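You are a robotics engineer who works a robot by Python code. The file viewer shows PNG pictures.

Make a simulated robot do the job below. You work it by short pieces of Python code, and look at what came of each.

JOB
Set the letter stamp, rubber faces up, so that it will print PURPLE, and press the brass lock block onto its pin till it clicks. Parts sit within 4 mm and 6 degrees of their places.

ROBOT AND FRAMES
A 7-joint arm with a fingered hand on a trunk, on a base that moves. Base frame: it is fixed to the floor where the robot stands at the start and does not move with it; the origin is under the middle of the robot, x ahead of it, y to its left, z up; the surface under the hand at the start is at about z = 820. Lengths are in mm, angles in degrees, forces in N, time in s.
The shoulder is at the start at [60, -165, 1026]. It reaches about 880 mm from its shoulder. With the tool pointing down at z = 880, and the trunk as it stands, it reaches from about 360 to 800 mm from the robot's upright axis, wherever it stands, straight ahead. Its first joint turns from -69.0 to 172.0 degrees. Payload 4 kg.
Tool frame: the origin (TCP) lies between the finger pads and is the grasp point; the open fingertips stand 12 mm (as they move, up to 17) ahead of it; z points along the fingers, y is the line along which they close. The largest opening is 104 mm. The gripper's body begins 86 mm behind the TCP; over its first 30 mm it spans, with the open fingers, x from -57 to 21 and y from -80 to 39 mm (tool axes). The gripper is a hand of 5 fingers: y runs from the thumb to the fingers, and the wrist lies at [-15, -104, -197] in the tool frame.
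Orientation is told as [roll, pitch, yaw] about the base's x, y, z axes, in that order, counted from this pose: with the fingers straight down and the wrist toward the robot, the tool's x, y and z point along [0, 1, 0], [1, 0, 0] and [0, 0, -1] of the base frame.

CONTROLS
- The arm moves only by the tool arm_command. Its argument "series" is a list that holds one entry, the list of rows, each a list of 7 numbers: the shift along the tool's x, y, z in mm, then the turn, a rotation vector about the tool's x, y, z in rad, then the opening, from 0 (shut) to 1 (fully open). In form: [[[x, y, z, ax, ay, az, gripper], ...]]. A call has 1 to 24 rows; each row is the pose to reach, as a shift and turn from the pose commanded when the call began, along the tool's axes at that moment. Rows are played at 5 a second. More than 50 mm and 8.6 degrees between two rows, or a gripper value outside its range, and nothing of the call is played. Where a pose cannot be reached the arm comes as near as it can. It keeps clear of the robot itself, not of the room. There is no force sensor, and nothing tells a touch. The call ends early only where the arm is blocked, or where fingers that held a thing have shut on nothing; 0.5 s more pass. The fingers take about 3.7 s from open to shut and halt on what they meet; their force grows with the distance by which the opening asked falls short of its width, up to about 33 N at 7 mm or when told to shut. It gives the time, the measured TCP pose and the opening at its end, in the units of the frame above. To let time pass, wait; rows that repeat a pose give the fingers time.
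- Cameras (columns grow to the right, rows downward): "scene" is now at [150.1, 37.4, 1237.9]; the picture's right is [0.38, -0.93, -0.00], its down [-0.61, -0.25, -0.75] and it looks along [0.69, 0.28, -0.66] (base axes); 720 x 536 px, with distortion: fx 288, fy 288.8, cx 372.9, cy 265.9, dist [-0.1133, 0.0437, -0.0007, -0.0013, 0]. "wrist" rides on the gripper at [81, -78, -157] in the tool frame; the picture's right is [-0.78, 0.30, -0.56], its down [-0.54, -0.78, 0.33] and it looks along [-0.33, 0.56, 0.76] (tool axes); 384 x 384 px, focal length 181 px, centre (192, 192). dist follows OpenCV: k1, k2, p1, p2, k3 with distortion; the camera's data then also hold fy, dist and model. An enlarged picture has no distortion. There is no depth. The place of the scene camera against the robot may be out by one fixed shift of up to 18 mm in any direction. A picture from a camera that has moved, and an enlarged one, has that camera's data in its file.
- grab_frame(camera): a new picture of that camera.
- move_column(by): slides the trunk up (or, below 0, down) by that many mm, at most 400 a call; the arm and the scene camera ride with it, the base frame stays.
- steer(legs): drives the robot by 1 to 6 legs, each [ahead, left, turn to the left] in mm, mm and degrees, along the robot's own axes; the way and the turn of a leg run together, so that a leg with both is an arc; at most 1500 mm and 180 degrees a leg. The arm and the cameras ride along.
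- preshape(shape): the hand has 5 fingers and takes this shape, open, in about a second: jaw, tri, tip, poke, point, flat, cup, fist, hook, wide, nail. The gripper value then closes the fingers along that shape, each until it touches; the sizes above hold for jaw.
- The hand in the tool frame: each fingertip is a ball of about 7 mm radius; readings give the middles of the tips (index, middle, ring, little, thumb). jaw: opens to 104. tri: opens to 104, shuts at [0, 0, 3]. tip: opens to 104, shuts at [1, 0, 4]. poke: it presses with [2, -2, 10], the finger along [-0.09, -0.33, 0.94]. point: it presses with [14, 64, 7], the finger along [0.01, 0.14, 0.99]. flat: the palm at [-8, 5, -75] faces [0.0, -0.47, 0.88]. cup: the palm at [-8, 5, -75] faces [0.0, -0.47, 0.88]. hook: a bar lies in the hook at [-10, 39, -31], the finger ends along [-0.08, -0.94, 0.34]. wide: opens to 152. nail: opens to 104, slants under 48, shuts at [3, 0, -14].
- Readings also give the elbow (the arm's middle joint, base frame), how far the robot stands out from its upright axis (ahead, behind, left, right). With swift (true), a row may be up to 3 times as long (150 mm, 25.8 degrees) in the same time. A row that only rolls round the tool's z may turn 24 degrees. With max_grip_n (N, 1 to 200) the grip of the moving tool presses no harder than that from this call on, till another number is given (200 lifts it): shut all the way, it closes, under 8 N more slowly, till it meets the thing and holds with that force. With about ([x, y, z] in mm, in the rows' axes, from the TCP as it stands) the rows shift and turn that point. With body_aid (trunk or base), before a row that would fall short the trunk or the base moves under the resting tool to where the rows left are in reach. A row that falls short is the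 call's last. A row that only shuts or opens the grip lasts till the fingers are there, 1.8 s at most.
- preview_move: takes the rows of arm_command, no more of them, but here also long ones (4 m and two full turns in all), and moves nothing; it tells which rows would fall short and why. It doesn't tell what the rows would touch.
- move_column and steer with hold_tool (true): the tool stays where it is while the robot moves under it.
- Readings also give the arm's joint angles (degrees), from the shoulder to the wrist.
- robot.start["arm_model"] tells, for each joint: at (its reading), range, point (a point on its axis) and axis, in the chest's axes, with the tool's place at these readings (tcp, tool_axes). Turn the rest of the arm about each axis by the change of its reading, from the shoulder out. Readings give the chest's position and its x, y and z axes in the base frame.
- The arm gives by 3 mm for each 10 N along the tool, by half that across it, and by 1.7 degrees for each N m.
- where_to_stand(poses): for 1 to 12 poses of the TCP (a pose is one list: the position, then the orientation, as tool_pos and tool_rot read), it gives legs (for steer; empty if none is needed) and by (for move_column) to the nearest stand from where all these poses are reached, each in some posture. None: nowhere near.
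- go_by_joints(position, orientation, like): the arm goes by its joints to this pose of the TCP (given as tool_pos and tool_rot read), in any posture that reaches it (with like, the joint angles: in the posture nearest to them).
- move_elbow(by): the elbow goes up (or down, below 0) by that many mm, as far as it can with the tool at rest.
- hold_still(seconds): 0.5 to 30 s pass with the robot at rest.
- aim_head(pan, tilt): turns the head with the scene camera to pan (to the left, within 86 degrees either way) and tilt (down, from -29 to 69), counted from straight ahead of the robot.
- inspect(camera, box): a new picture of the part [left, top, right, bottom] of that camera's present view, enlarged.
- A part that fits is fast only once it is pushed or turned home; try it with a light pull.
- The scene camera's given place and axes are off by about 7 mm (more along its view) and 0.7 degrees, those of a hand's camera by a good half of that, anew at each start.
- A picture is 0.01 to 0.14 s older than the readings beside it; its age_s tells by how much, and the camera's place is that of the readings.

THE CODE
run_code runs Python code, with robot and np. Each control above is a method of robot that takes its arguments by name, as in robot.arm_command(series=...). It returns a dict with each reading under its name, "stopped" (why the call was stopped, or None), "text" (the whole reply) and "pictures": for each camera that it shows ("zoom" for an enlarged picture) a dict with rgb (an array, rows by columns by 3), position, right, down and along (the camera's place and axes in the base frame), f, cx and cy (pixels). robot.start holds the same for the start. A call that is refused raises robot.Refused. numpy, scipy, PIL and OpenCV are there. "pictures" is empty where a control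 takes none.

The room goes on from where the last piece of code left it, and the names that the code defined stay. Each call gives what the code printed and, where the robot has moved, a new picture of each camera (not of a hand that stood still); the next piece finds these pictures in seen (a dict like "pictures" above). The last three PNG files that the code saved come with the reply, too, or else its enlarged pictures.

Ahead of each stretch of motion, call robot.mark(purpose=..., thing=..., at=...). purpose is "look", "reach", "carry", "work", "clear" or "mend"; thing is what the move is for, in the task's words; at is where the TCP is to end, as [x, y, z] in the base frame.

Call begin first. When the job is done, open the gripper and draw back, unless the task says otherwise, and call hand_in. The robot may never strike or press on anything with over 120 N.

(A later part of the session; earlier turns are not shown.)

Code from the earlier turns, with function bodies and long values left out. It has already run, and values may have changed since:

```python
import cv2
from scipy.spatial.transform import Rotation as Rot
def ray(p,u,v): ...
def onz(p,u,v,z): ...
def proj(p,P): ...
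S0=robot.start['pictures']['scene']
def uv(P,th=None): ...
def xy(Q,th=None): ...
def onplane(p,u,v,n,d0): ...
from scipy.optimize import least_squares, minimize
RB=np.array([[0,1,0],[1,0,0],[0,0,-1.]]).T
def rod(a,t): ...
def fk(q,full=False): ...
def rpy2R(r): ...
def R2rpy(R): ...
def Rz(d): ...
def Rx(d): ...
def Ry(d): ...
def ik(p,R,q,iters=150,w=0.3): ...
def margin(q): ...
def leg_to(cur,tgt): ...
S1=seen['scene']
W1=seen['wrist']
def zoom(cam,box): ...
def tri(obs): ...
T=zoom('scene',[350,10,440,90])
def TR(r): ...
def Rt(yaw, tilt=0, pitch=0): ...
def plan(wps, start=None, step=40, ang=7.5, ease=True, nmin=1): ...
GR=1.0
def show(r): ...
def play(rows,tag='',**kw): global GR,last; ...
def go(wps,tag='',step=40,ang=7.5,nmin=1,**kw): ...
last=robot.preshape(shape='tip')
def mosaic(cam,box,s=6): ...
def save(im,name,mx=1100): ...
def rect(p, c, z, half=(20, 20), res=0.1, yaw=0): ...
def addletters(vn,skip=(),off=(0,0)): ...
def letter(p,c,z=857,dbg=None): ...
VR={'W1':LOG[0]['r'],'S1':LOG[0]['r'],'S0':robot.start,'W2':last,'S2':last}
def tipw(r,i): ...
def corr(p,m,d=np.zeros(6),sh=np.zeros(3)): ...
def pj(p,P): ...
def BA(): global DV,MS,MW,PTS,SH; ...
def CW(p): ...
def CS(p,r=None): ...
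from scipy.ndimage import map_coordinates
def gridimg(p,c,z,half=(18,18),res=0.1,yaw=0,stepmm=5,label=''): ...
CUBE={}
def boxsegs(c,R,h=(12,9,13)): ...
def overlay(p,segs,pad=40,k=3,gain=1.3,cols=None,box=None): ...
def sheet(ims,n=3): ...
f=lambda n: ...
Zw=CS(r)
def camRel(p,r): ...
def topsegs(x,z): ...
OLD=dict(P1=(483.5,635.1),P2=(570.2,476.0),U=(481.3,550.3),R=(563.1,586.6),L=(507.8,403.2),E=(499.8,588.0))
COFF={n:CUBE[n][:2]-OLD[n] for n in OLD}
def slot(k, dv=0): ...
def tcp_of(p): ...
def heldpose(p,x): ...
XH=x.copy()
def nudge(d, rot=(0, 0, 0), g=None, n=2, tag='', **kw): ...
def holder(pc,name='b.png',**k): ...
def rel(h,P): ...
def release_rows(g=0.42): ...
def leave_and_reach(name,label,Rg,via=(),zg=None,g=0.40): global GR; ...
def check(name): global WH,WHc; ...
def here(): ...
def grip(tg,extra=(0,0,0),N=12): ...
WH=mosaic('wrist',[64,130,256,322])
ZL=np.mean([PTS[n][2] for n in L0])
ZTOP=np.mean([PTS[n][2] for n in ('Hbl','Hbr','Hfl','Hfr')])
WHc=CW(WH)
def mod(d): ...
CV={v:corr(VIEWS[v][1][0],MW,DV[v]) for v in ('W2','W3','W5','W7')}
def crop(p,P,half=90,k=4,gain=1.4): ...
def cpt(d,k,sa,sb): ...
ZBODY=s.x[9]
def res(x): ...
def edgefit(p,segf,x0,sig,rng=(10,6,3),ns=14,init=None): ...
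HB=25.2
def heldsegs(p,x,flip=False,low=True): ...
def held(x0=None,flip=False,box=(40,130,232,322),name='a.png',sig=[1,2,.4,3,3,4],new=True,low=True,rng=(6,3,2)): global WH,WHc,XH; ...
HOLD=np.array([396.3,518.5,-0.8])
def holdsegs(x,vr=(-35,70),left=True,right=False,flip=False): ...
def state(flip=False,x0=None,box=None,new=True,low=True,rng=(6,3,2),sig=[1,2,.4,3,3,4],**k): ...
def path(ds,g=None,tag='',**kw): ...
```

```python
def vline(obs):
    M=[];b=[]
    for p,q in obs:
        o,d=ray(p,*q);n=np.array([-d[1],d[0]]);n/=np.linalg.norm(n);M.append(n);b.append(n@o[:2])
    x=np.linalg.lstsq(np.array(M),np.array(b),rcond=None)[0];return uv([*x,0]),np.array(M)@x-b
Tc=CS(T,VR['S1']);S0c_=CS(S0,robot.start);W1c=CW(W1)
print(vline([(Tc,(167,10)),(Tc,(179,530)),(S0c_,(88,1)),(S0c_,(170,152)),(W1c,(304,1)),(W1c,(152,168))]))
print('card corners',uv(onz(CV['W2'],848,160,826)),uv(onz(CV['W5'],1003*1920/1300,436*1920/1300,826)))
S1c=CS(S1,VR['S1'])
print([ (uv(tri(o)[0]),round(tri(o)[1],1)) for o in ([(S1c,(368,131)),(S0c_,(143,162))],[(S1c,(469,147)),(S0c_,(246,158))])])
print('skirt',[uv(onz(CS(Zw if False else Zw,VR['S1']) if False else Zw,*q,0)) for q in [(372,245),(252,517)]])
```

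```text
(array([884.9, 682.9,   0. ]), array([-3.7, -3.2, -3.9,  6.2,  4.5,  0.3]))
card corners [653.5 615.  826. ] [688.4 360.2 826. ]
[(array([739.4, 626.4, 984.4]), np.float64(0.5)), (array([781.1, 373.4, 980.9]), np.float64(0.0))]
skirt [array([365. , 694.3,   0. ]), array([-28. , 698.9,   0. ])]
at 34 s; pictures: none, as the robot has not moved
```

```python
for n in OLD: CUBE[n][:2]=uv(PTS[n])[:2]+COFF[n]
print(CUBE)
ZC=849.2 # height of the fingertip centres at a pick
def target(name,Rg): return xy([*CUBE[name][:2],ZC])-Rg@[0.8,-1.0,3.7]
def release(label,drop=1.0,lift=26):
    p,R=TR(last);robot.mark(purpose='clear',thing=label,at=(p+[0,0,lift]).tolist())
    f=lambda dz,g:list(map(float,np.r_[R.T@[0,0,dz],0,0,0,g]))
    play([f(-drop,0),f(-drop,0.40),f(lift*.3,0.40),f(lift,0.40)],'release')
release('letter U',1.2)
Rg=Rt(-4.5,12);tg=target('R',Rg);p,R=TR(last)
robot.mark(purpose='reach',thing='letter R',at=tg.tolist())
rows=plan([(xy([410,495,915]),Rt(150),.4),(xy([470,535,920]),Rt(80,4),.4),(tg+[0,0,45],Rt(5,12),.4),(tg+[0,0,20],Rg,.4)],ang=8.4)
print(len(rows),robot.preview_move(series=[rows[:24]])['text'].split('\n')[0])
if len(rows)<=24:
    play(rows,'atR');print('aim',uv(tg));check('R')
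    save(zoom('scene',[316,230,436,320])['rgb'],'b.png')
```

```text
{'P1': array([480.7, 634.9,   9.8]), 'P2': array([568. , 475.7,  17.2]), 'U': array([480.3, 548.8,   6.5]), 'R': array([563.1, 584.5,  -4.5]), 'L': array([505.3, 404.2,  82.1]), 'E': array([497.6, 586.8,  83.3])}
t 36.5 uv [395.8 481.  898.7] rot [  -1.3   -1.  -181.7] w 41.5 stopped None
 q [51.9, 28.5, -70.8, 93.9, 94.8, -94.7, -96.5] elbow [ 428.3  176.8 1100. ] tips [[0.2, 28.0, 4.2], [-9.1, -3.1, -46.6], [-24.9, -7.2, -54.5], [-36.8, -8.5, -61.7], [0.1, -30.0, 3.9]]
23 would fall short: row 23 (row 23: joint 4 at its end (1 is at the shoulder); short by 8.0 mm and 192.0 degrees; another posture of the arm reaches the last pose; with body_aid the robot looks for a place from which the rows are in reach)
t 41.8 uv [564.7 585.2 869.4] rot [11.6  0.1 -4.3] w 41.5 stopped None
 q [31.5, 11.5, -49.7, 91.1, -1.7, -82.9, 77.8] elbow [ 339.2  244.1 1006.8] tips [[0.2, 28.0, 4.2], [-9.1, -3.1, -46.6], [-24.9, -7.2, -54.5], [-36.8, -8.5, -61.7], [-0.5, -28.2, 2.8]]
aim [563.9 582.9 852.7]
cam tcp [565.2 584.5 870.7]
at 42 s; pictures: scene, wrist, a.png, b.png
```

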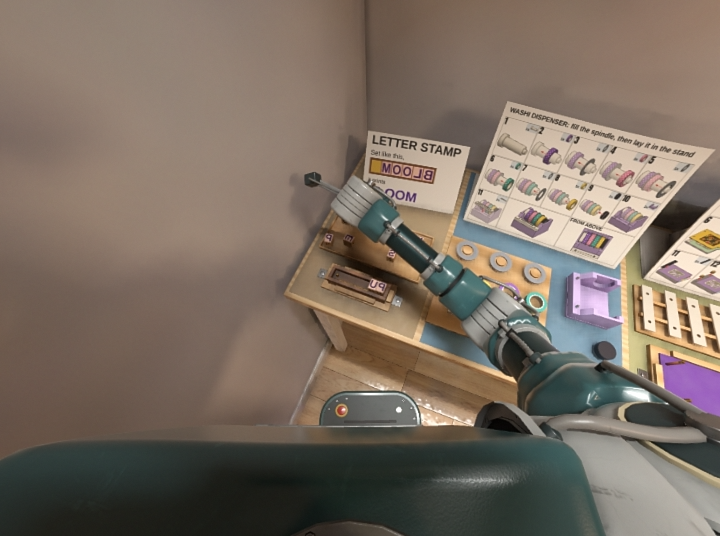

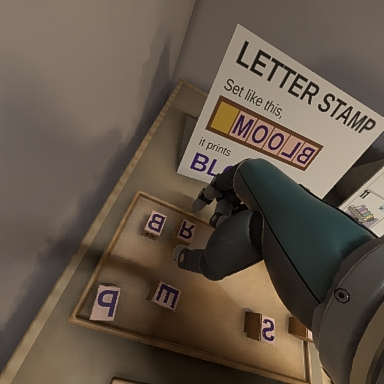

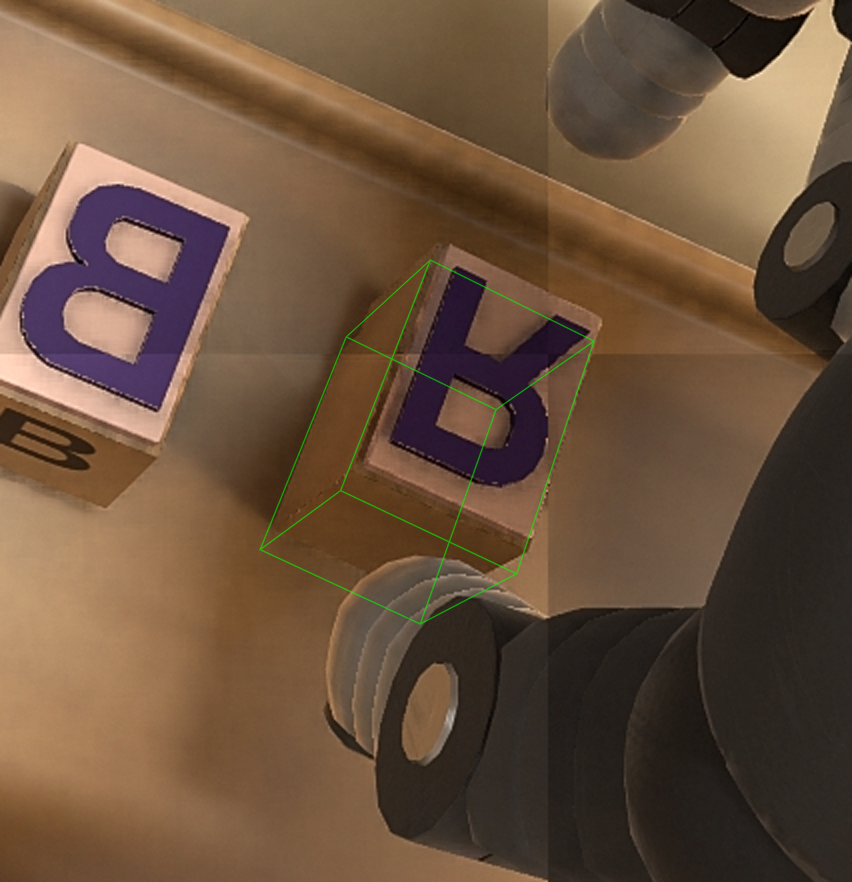

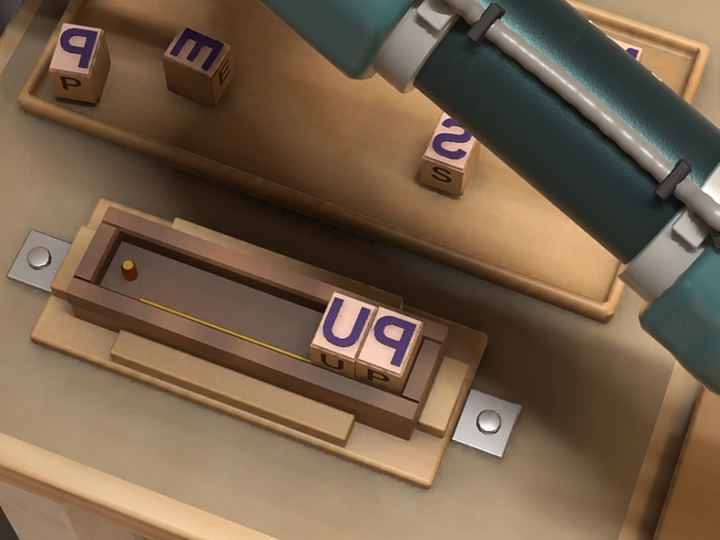

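```python
_plan=plan
def plan(*a,**k):
    rows=_plan(*a,**k)
    for i in range(1,len(rows)):
        v=np.array(rows[i][3:6]);u=np.array(rows[i-1][3:6])
        if np.linalg.norm(v-u)>3: rows[i][3:6]=list(map(float,v-2*np.pi*v/np.linalg.norm(v)))
    return rows
def safe(rows,tag='',**kw):
    t=robot.preview_move(series=[rows[:24]])['text'].split('\n')[0];print(len(rows),t)
    assert len(rows)<=24 and t.startswith('every'),t
    return play(rows,tag,**kw)
def look_cube(name,others=()):
    global WH,WHc
    WH=mosaic('wrist',[80,180,272,330]);WHc=CW(WH)
    for n in (name,)+tuple(others):
        o=letter(WHc,uv(PTS[n])[:2],ZL)
        if o is None: print(n,None);continue
        d=o[0]-uv(PTS[n]);print(n,d,round(o[1]))
        if n==name: dd=d
    print('cam tcp',uv(tcp_of(WH)[0]));return np.r_[dd[:2],0]
dd=look_cube('R',('B','E','P1'))
```

```text
R [ 1.9 -0.6  0. ] 148
B [ 1.8 -0.8  0. ] 173
E [ 1.7 -0.9 -0. ] 156
P1 [ 1.6 -0.8 -0. ] 138
cam tcp [565.2 584.5 870.7]
at 42 s; pictures: 219_zoom.png, 220_zoom.png, 221_zoom.png
```

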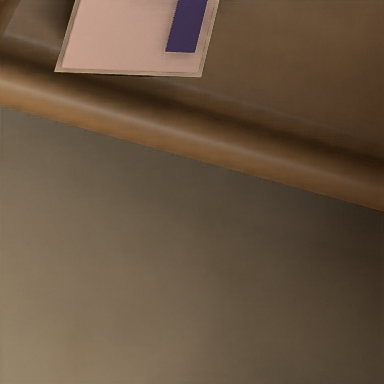

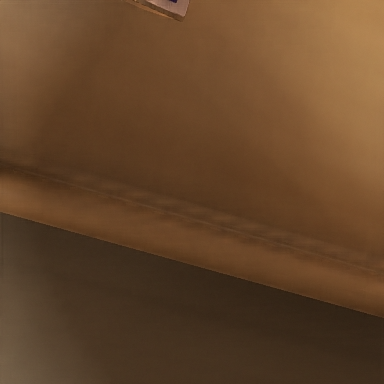

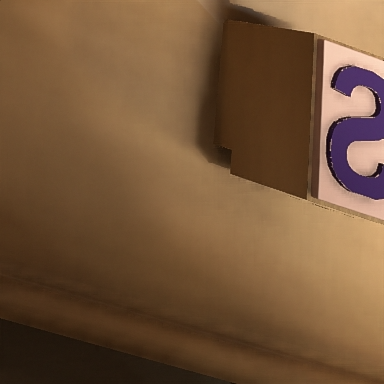

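```python
def grip(tg,dd,N=12):
    p,R=TR(last);c=tcp_of(WH)[0];c[2]=(c[2]+p[2])/2
    d=R.T@(tg+xy(dd)-c);f=lambda k,g:list(map(float,d*k))+[0,0,0,g]
    return play([f(.4,.4),f(.85,.4),f(1,.38),f(1,.32),f(1,0)],'grip',max_grip_n=N)
grip(tg,dd)
def x0tilt(t):
    ft=np.array(last['fingertips']);m=(ft[0]+ft[4])/2
    c=np.array([m[1]+.5,m[0],-m[2]])+Rx(-t)@[0,0,ZBODY-ZC]
    return np.r_[c,-t,0,0]
held(x0tilt(12),True,(128,164,256,292),rng=(10,6,3,2),sig=[1,2,1,3,3,4])
```

```text
t 44.6 uv [563.3 581.8 853.2] rot [11.7  0.1 -4.2] w 18.1 stopped None
 q [30.4, 11.8, -49.9, 89.6, -2.5, -80.5, 78.3] elbow [ 335.6  236.1 1001.5] tips [[-0.4, 14.8, 4.5], [-7.9, -4.1, -52.6], [-25.0, -7.4, -60.9], [-36.2, -7.7, -67.2], [-0.7, -18.6, 3.0]]
in hand [ -2.    0.2   0.1 -13.6  -0.1  -0.6] 0.62 top [562.1 583.2 855.1] bottom [562.  582.4 829.9] ang [  1.9  -0.1 175.2]
at 45 s; pictures: scene, wrist, a.png
```

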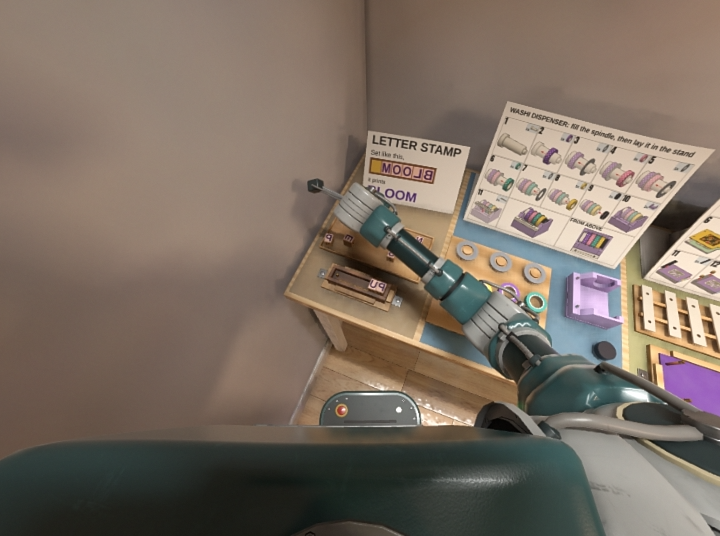

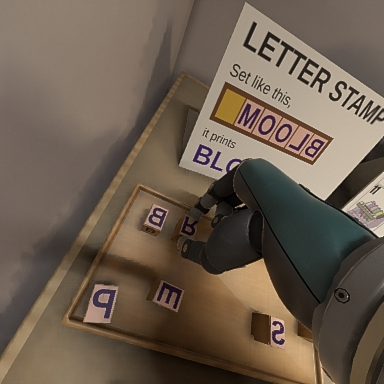

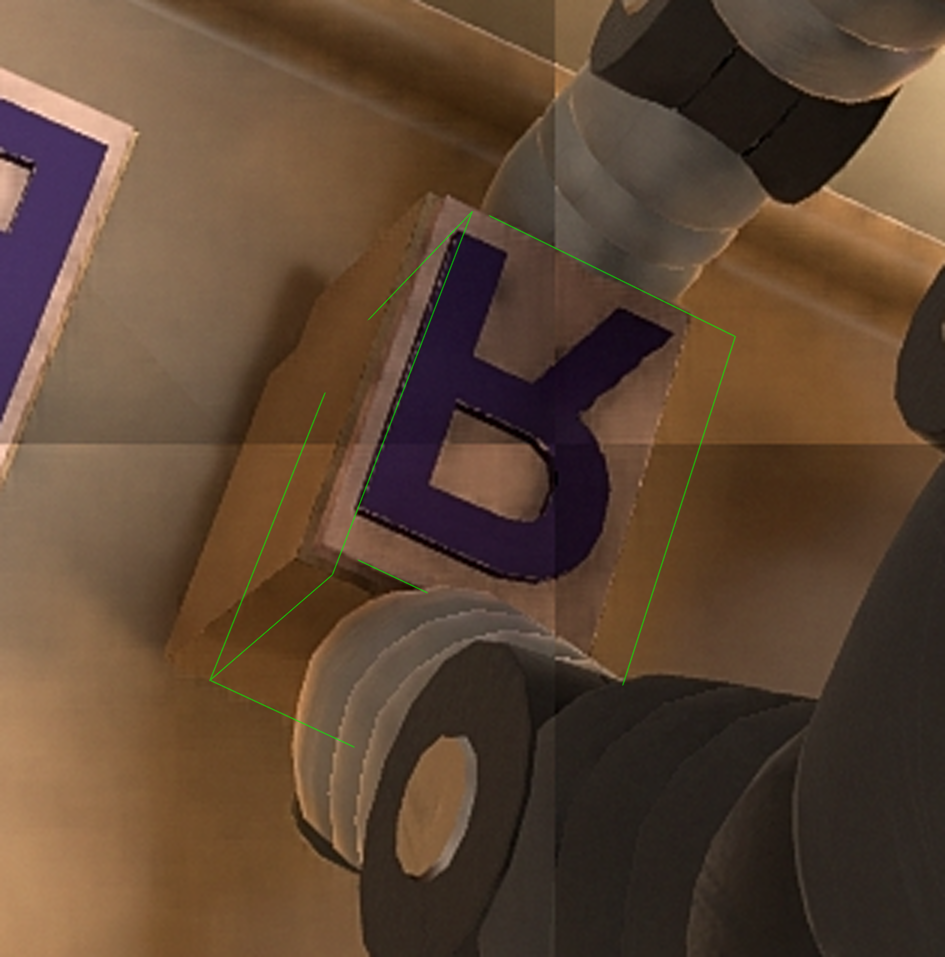

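```python
held([-1.7,3.3,0,-12,0,0],True,new=False,rng=(5,3,2),sig=[.7,2,1,3,3,4])
def place_pose(k,dv,dz,flip,x=None):
    # TCP pose that puts the held cube upright over place k, its underside dz over the rim
    x=XH if x is None else x
    Rc=Rz(15+HOLD[2]+(180 if flip else 0));H=Rc@Rot.from_rotvec(np.radians(x[3:])).as_matrix().T
    return xy([*slot(k,dv),ZTOP+dz+HB])-H@x[:3],H@RB
HOLD=np.array([397.0,518.5,-0.6])
P_,Rp=place_pose(2,4.5,8,True);p,R=TR(last);print(uv(P_),R2rpy(Rp))
robot.mark(purpose='carry',thing='letter R',at=place_pose(2,0,-11,True)[0].tolist())
rows=plan([(p+[0,0,36],Rt(3,12),0),(xy([535,570,908]),Rt(25,12),0),(xy([445,530,910]),Rt(105,12),0),(P_+xy([0,4,15]),Rt(165,12),0),(P_,Rp,0)],ang=8.4)
safe(rows,'overS2')
st=state(True,vr=(0,15),sig=[.7,1,.7,2,2,3],rng=(5,3,2))
```

```text
in hand [ -1.9   2.8  -0.4 -11.4   0.    0.6] 0.21 top [562.3 585.8 855.1] bottom [562.3 586.  829.9] ang [ -0.4  -0.1 176.5]
[395.  507.1 888.2] [  11.4    0.  -166.2]
23 every row is in reach
t 49.7 uv [396.5 506.  887.9] rot [  11.3   -0.1 -181.1] w 18.1 stopped None
 q [54.7, 17.3, -74.4, 81.8, 92.4, -102.4, -90.3] elbow [ 432.7  246.4 1103.1] tips [[-0.4, 14.8, 4.5], [-7.4, -2.2, -60.0], [-26.2, -4.5, -66.1], [-37.5, -4.4, -70.3], [-0.7, -18.6, 3.0]]
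in hand [ -2.1   2.8  -0.5 -11.4  -0.1   0.2] 0.11 top [398.  502.7 889.2] bottom [397.9 502.7 864. ] ang [ 0.1  0.2 -0.9]
holder [397.05, 518.07, 855.15, -0.87] 0.38
REL top [  1.1 -15.4  34.1] bottom [  1.1 -15.4   8.9] ang [ 0.1  0.2 -0. ]
at 50 s; pictures: scene, wrist, a.png, b.png
```

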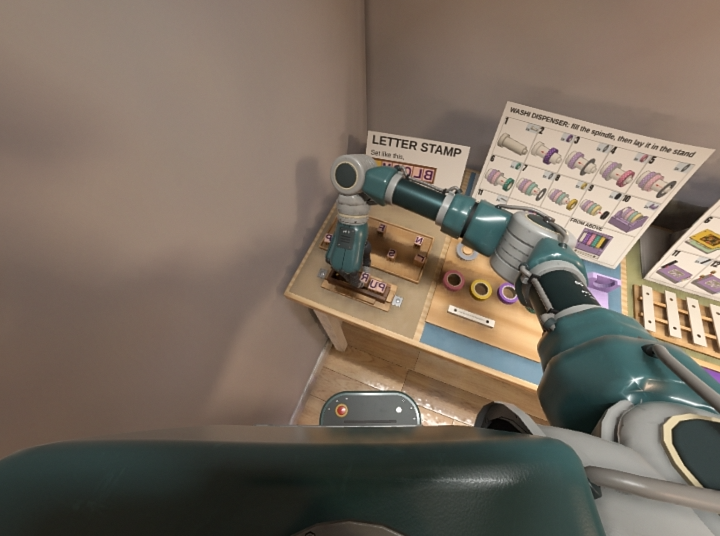

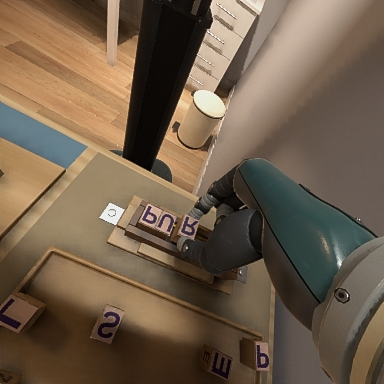

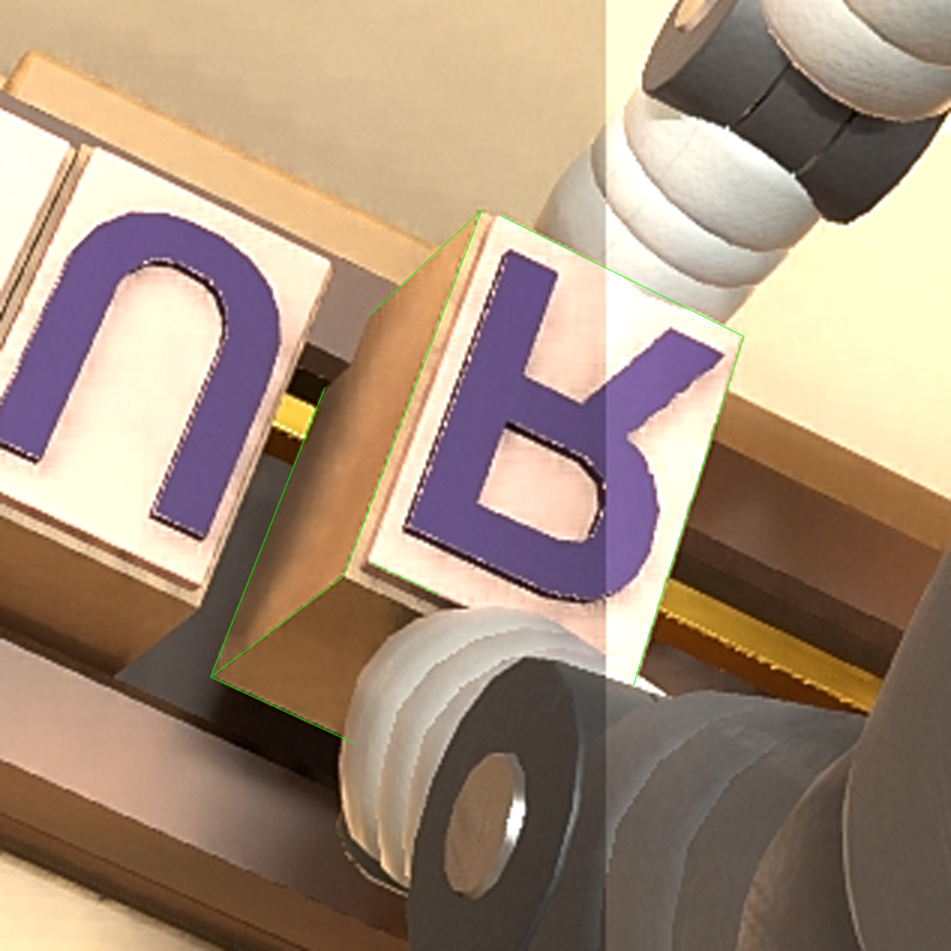

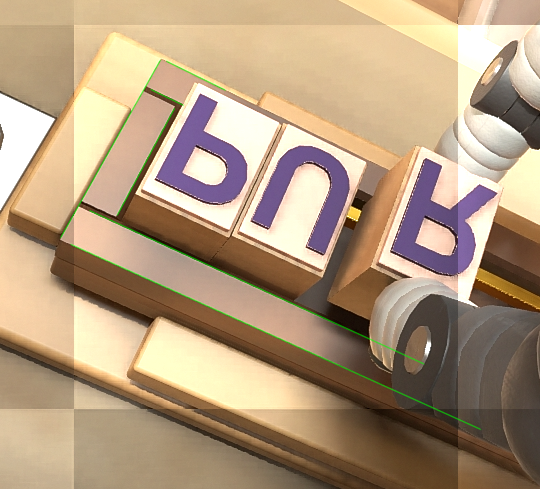

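```python
r=nudge([-1.1,0,-8.3],n=3)
st=state(True,vr=(0,15),low=False,sig=[.5,.5,.3,1,1,1],rng=(3,2))
```

```text
t 50.7 uv [394.7 507.5 879.7] rot [  11.4   -0.1 -181.2] w 17.7 stopped None
 q [54.1, 17.0, -74.8, 80.8, 91.7, -101.8, -91.1] elbow [ 431.2  245.7 1095.1] tips [[-0.4, 14.8, 4.5], [-7.4, -2.2, -60.0], [-26.2, -4.5, -66.1], [-37.5, -4.4, -70.3], [-0.7, -18.6, 3.0]]
in hand [ -2.1   2.8  -0.5 -11.4  -0.    0.2] 0.32 top [397.2 503.6 880.3] bottom [397.2 503.6 855.1] ang [ 0.   0.1 -1.1]
holder [396.9, 518.71, 855.15, -0.87] 0.45
REL top [  0.5 -15.1  25.1] bottom [  0.5 -15.1  -0.1] ang [ 0.   0.1 -0.2]
at 51 s; pictures: scene, wrist, a.png, b.png
```

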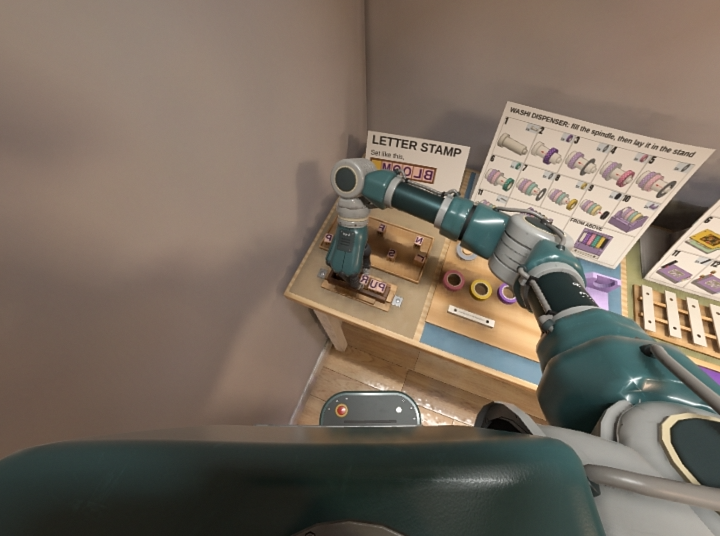

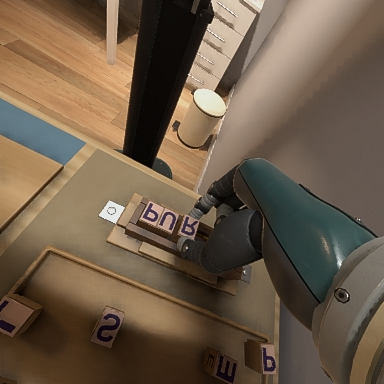

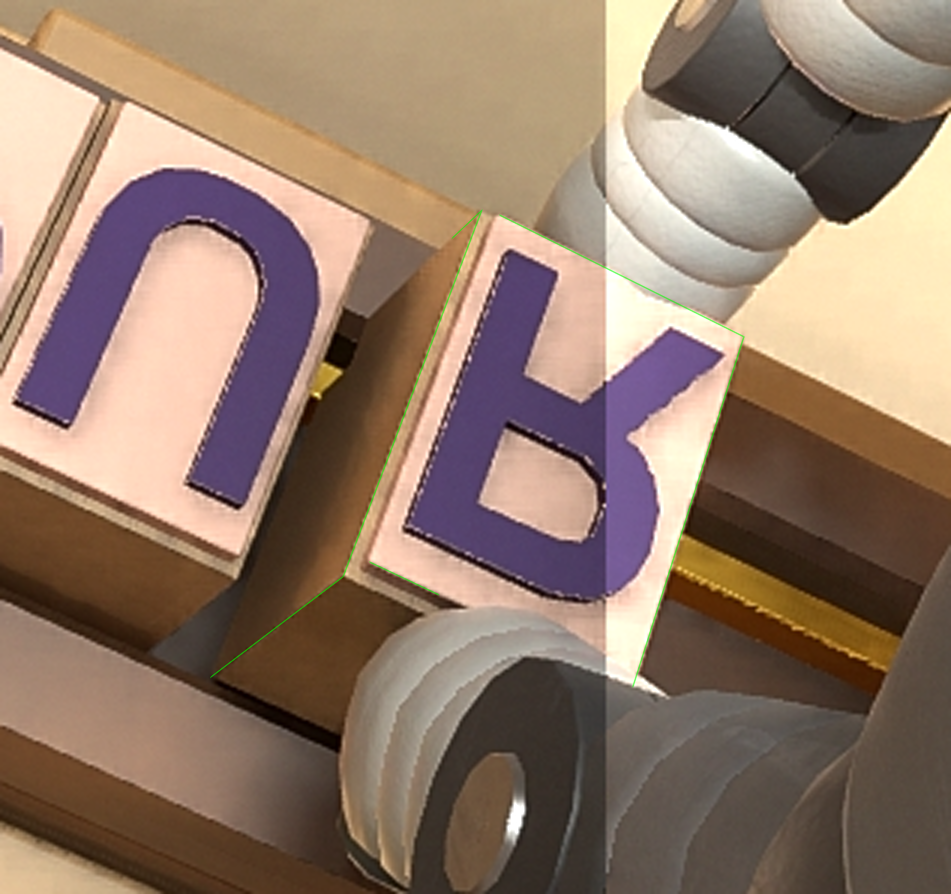

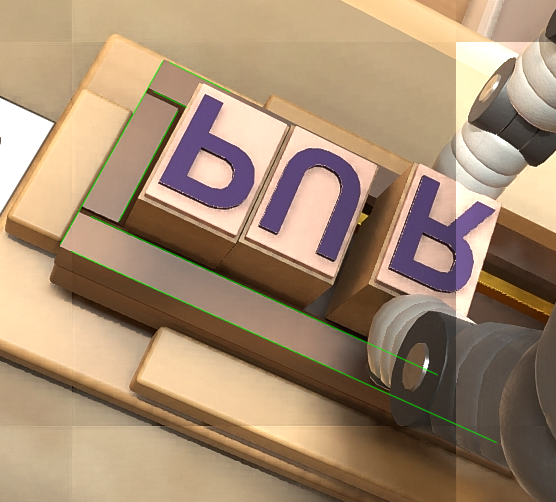

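```python
def seat(st,k,over=0.6,zb=-10.6):
    b=st[1];du=-b[0];dv=(-55+18.1*k)-over-(st[0][1]+b[1])/2;dz=zb-b[2]
    return path([(du*.8,dv*.1,dz*.3),(du*.8,dv*.3,dz*.68),(du*.8,dv*.75,dz*.9),(du*.8,dv,dz)],tag='seat')
seat(st,2)
st=state(True,vr=(0,5),low=False,sig=[.3,.3,.3,.5,.5,.5],rng=(2,))
```

```text
t 51.8 uv [395.  505.1 872.9] rot [  11.     0.1 -181.3] w 17.7 stopped None
 q [53.5, 17.4, -75.0, 80.8, 90.9, -101.0, -91.9] elbow [ 428.8  242.2 1094.2] tips [[0.9, 14.9, 4.2], [-7.4, -2.2, -60.0], [-26.2, -4.5, -66.1], [-37.5, -4.4, -70.3], [-0.7, -18.6, 3.0]]
in hand [ -2.1   2.7  -0.4 -11.4  -0.2   0.2] 0.91 top [394.9 500.9 872.1] bottom [394.8 501.1 846.9] ang [ 0.4  0.1 -1.1]
holder [397.93, 518.0, 855.15, -0.73] 0.75
REL top [ -2.8 -17.1  17. ] bottom [ -2.9 -17.   -8.2] ang [ 0.4  0.1 -0.4]
at 52 s; pictures: scene, wrist, a.png, b.png
```

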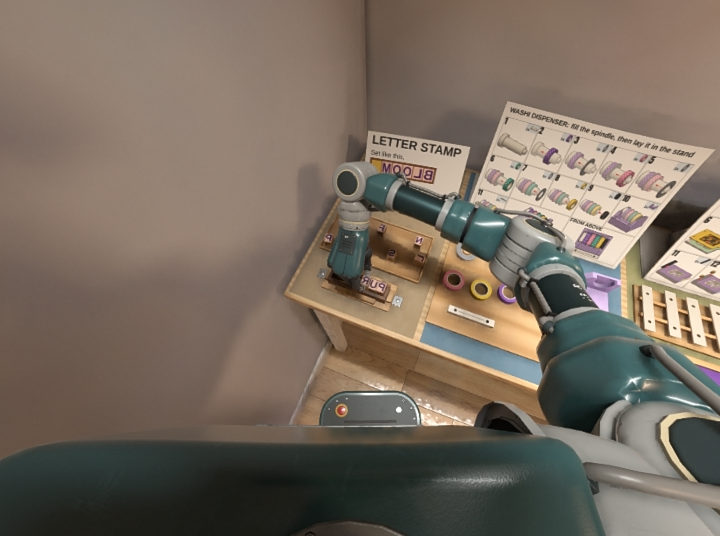

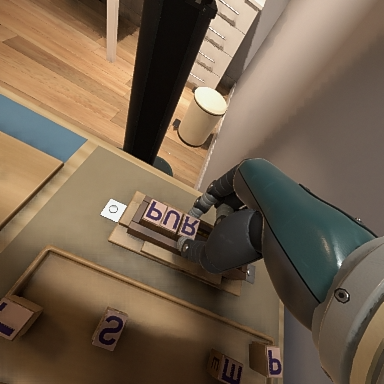

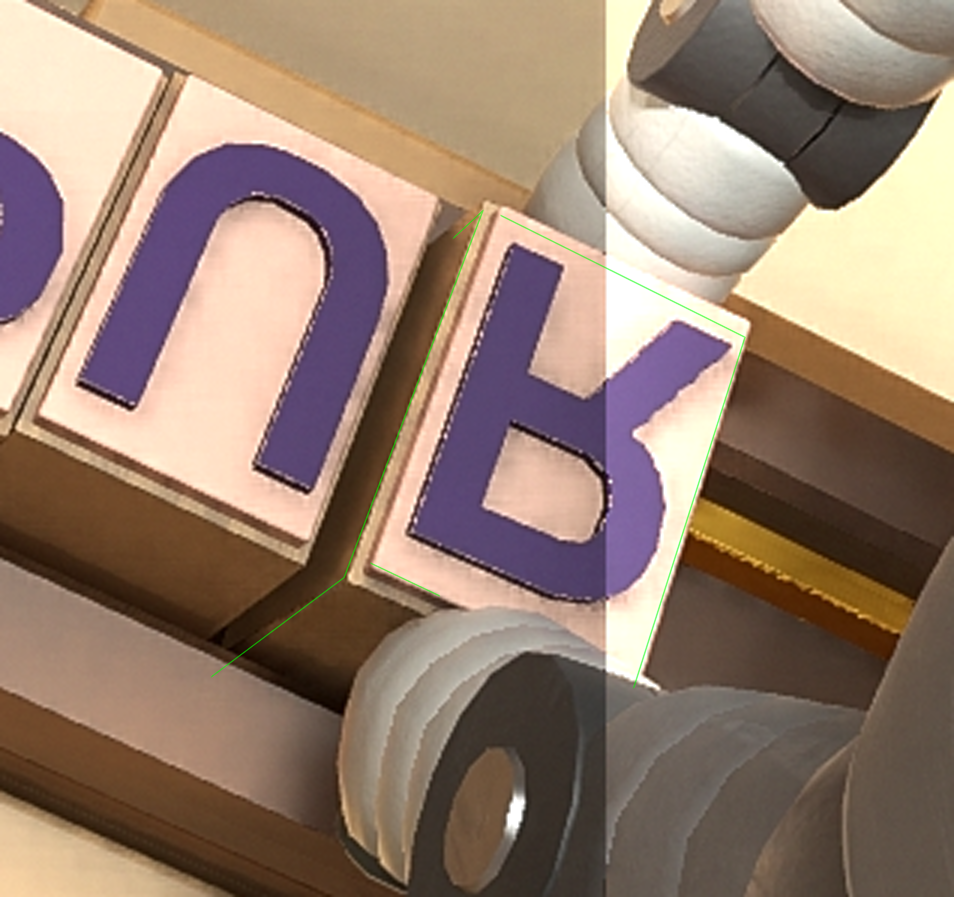

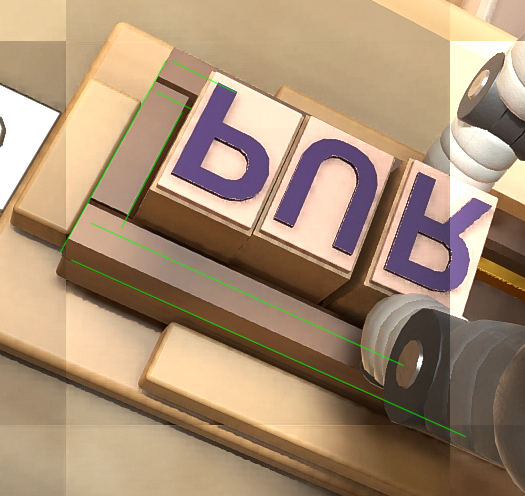

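```python
def holder(pc,name='b.png',**k):
    best=None
    for du,dv in [(0,0),(-1.5,0),(1.5,0),(0,1.5),(0,-1.5),(-1.5,1.5),(-1.5,-1.5),(1.5,1.5),(1.5,-1.5)]:
        x0=np.array([*HOLD[:2],ZTOP,HOLD[2]])
        x,e=edgefit(pc,lambda x:holdsegs(x,**k),x0,[2,2,.7,.5],rng=(7,4,3),init=x0+[du,dv,0,0])
        if best is None or e<best[1]: best=(x,e)
    x,e=best
    if name: save(overlay(pc,holdsegs(x,**k),60,1.5 if k.get('flip') else 1,1.4),name,1200)
    print('holder',np.round(x,2).tolist(),round(e,2));return x
XB=XH.copy()
st=state(True,x0=XB+[-1.3,.8,3.5,0,0,0],new=False,vr=(0,5),low=False,sig=[2,2,3,3,5,3],rng=(5,3,2))
SZ=zoom('scene',[345,262,405,307]);save(SZ['rgb'],'c.png')
```

```text
in hand [ -2.8   3.7   1.9 -11.3  -3.1   1.1] 0.46 top [395.5 500.3 874.5] bottom [394.2 500.5 849.4] ang [ 0.3  3.1 -0.5]
holder [395.03, 518.03, 855.03, -0.81] 0.65
REL top [  0.8 -17.7  19.5] bottom [ -0.6 -17.6  -5.6] ang [0.3 3.1 0.3]
at 52 s; pictures: a.png, b.png, c.png
```

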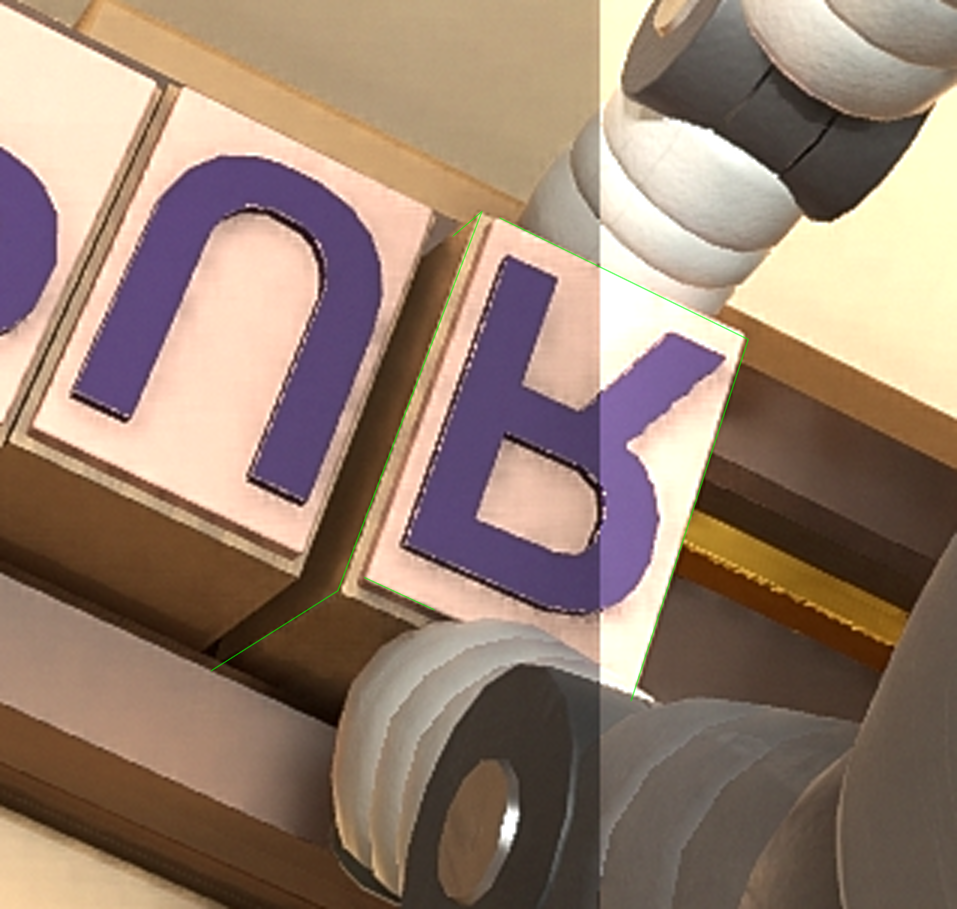

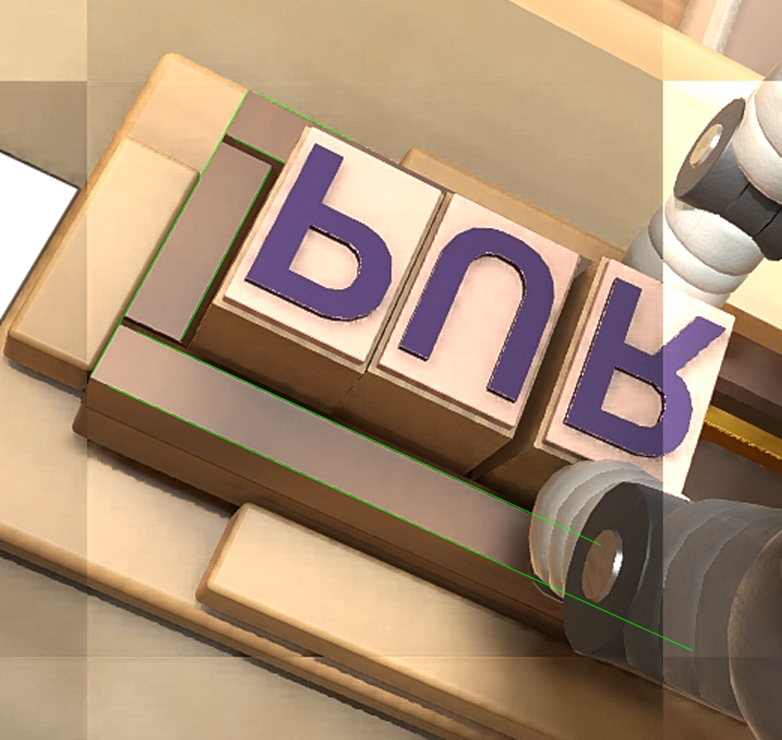

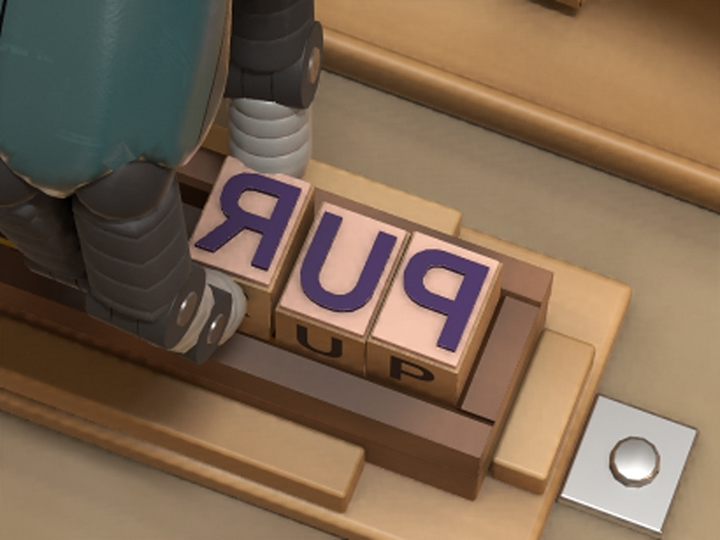

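```python
robot.mark(purpose='mend',thing='letter R',at=place_pose(2,0,-11,True)[0].tolist())
r=nudge([-0.2,0,3.0],rot=(0,-2.2,0),n=2)
st=state(True,vr=(0,5),low=False,sig=[2,2,2,3,5,3],rng=(5,3,2))
SZ=zoom('scene',[345,262,405,307]);save(SZ['rgb'],'c.png')
```

```text
t 52.6 uv [395.1 503.4 872.9] rot [  10.8    2.2 -181.3] w 17.7 stopped None
 q [53.6, 18.0, -75.3, 83.1, 89.4, -100.3, -90.3] elbow [ 430.5  239.  1095.4] tips [[0.9, 14.9, 4.2], [-7.4, -2.2, -60.0], [-26.2, -4.5, -66.1], [-37.5, -4.4, -70.3], [-0.7, -18.6, 3.0]]
in hand [ -2.5   3.5   1.3 -11.2  -3.2   1.5] 0.25 top [395.6 500.6 875.5] bottom [395.1 500.8 850.3] ang [ 0.4  1.  -0.1]
holder [395.91, 518.85, 855.17, -0.7] 0.38
REL top [ -0.1 -18.2  20.3] bottom [ -0.5 -18.1  -4.9] ang [0.4 1.  0.7]
at 53 s; pictures: scene, wrist, a.png, b.png, c.png
```

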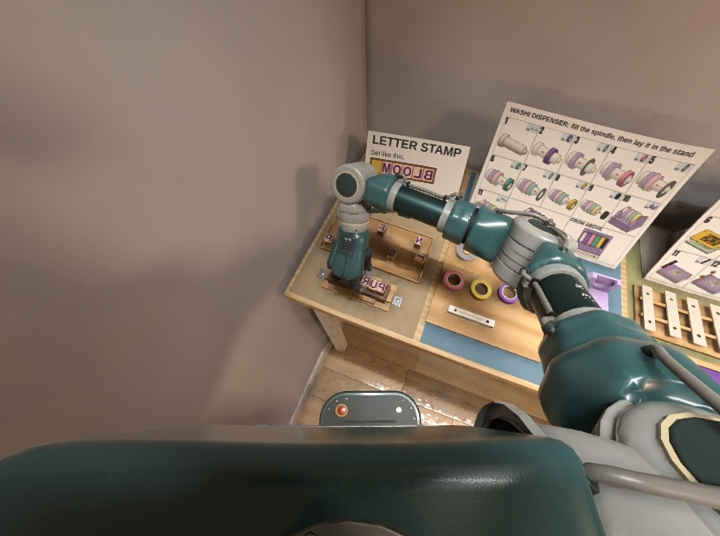

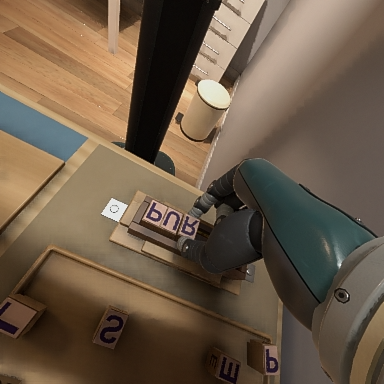

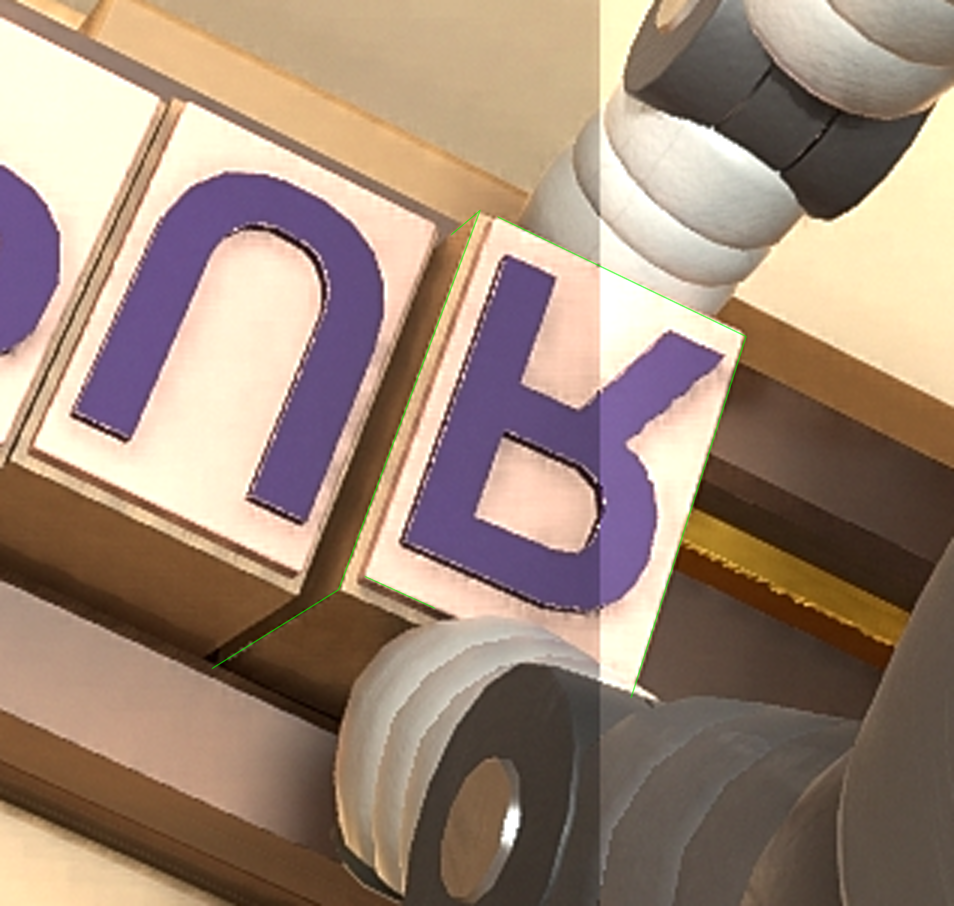

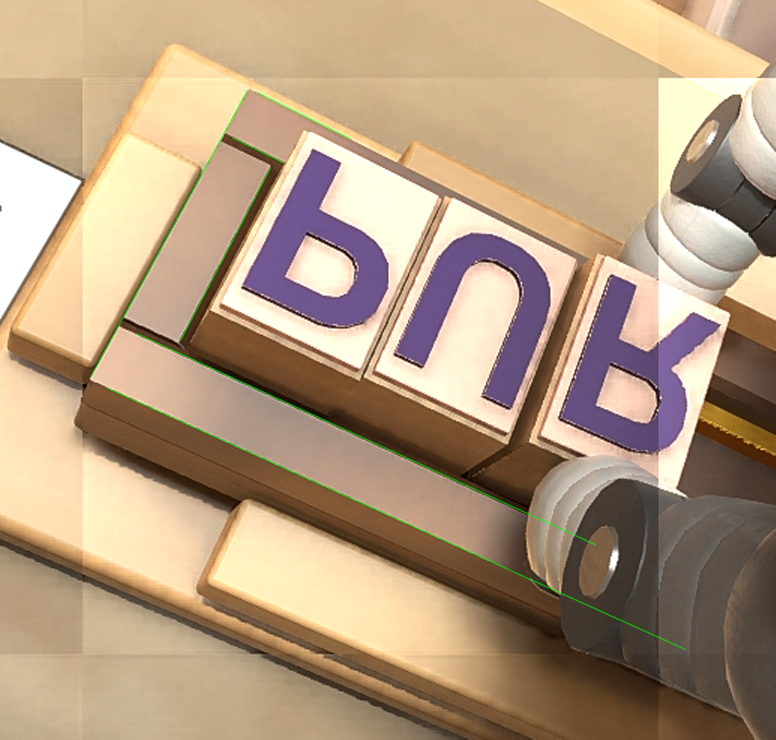

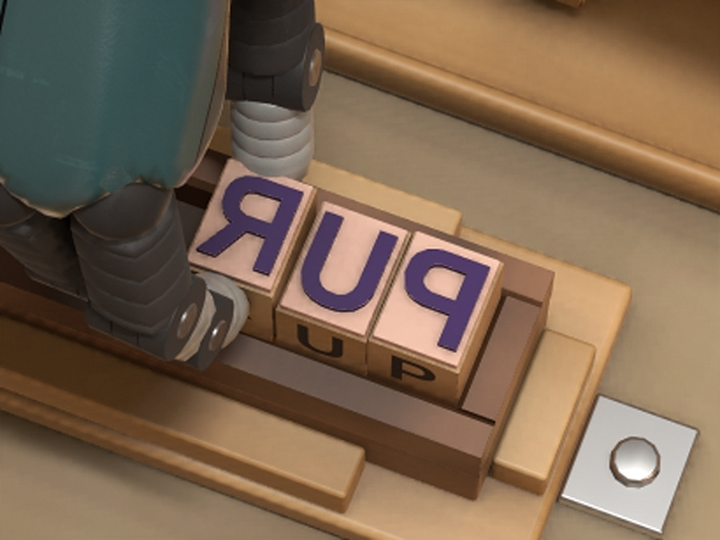

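```python
def path2(ds,g=None,tag='',**kw):
    p,R=TR(last);g=GR if g is None else g
    return play([list(map(float,np.r_[R.T@xy(d[:3]),R.T@xy(np.radians(d[3:])),g])) for d in ds],tag,**kw)
ro=(-.3,-1.1,-.6)
path2([(0.5,0,-0.3)+ro,(0.5,-.2,-2.5)+ro,(0.4,-.9,-5.3)+ro])
st=state(True,vr=(0,5),low=False,sig=[1,1,1,2,3,2],rng=(4,3,2))
SZ=zoom('scene',[345,262,405,307]);save(SZ['rgb'],'c.png')
```

```text
t 53.5 uv [394.1 502.1 868.2] rot [  11.3    3.5 -181.8] w 18.1 stopped None
 q [53.3, 18.0, -75.8, 83.3, 88.2, -99.7, -89.3] elbow [ 428.9  241.  1095.8] tips [[0.7, 15.8, 3.6], [-7.4, -2.2, -60.0], [-26.2, -4.5, -66.1], [-37.5, -4.4, -70.3], [1.4, -17.8, 2.1]]
in hand [ -2.8   3.9   1.1 -11.3  -1.7   0.1] 0.79 top [396.5 499.2 870.7] bottom [397.3 499.2 845.5] ang [-0.  -1.8 -1.9]
holder [396.09, 518.64, 855.28, -0.88] 0.45
REL top [  0.7 -19.4  15.4] bottom [  1.5 -19.5  -9.8] ang [-0.  -1.8 -1. ]
at 54 s; pictures: scene, wrist, a.png, b.png, c.png
```

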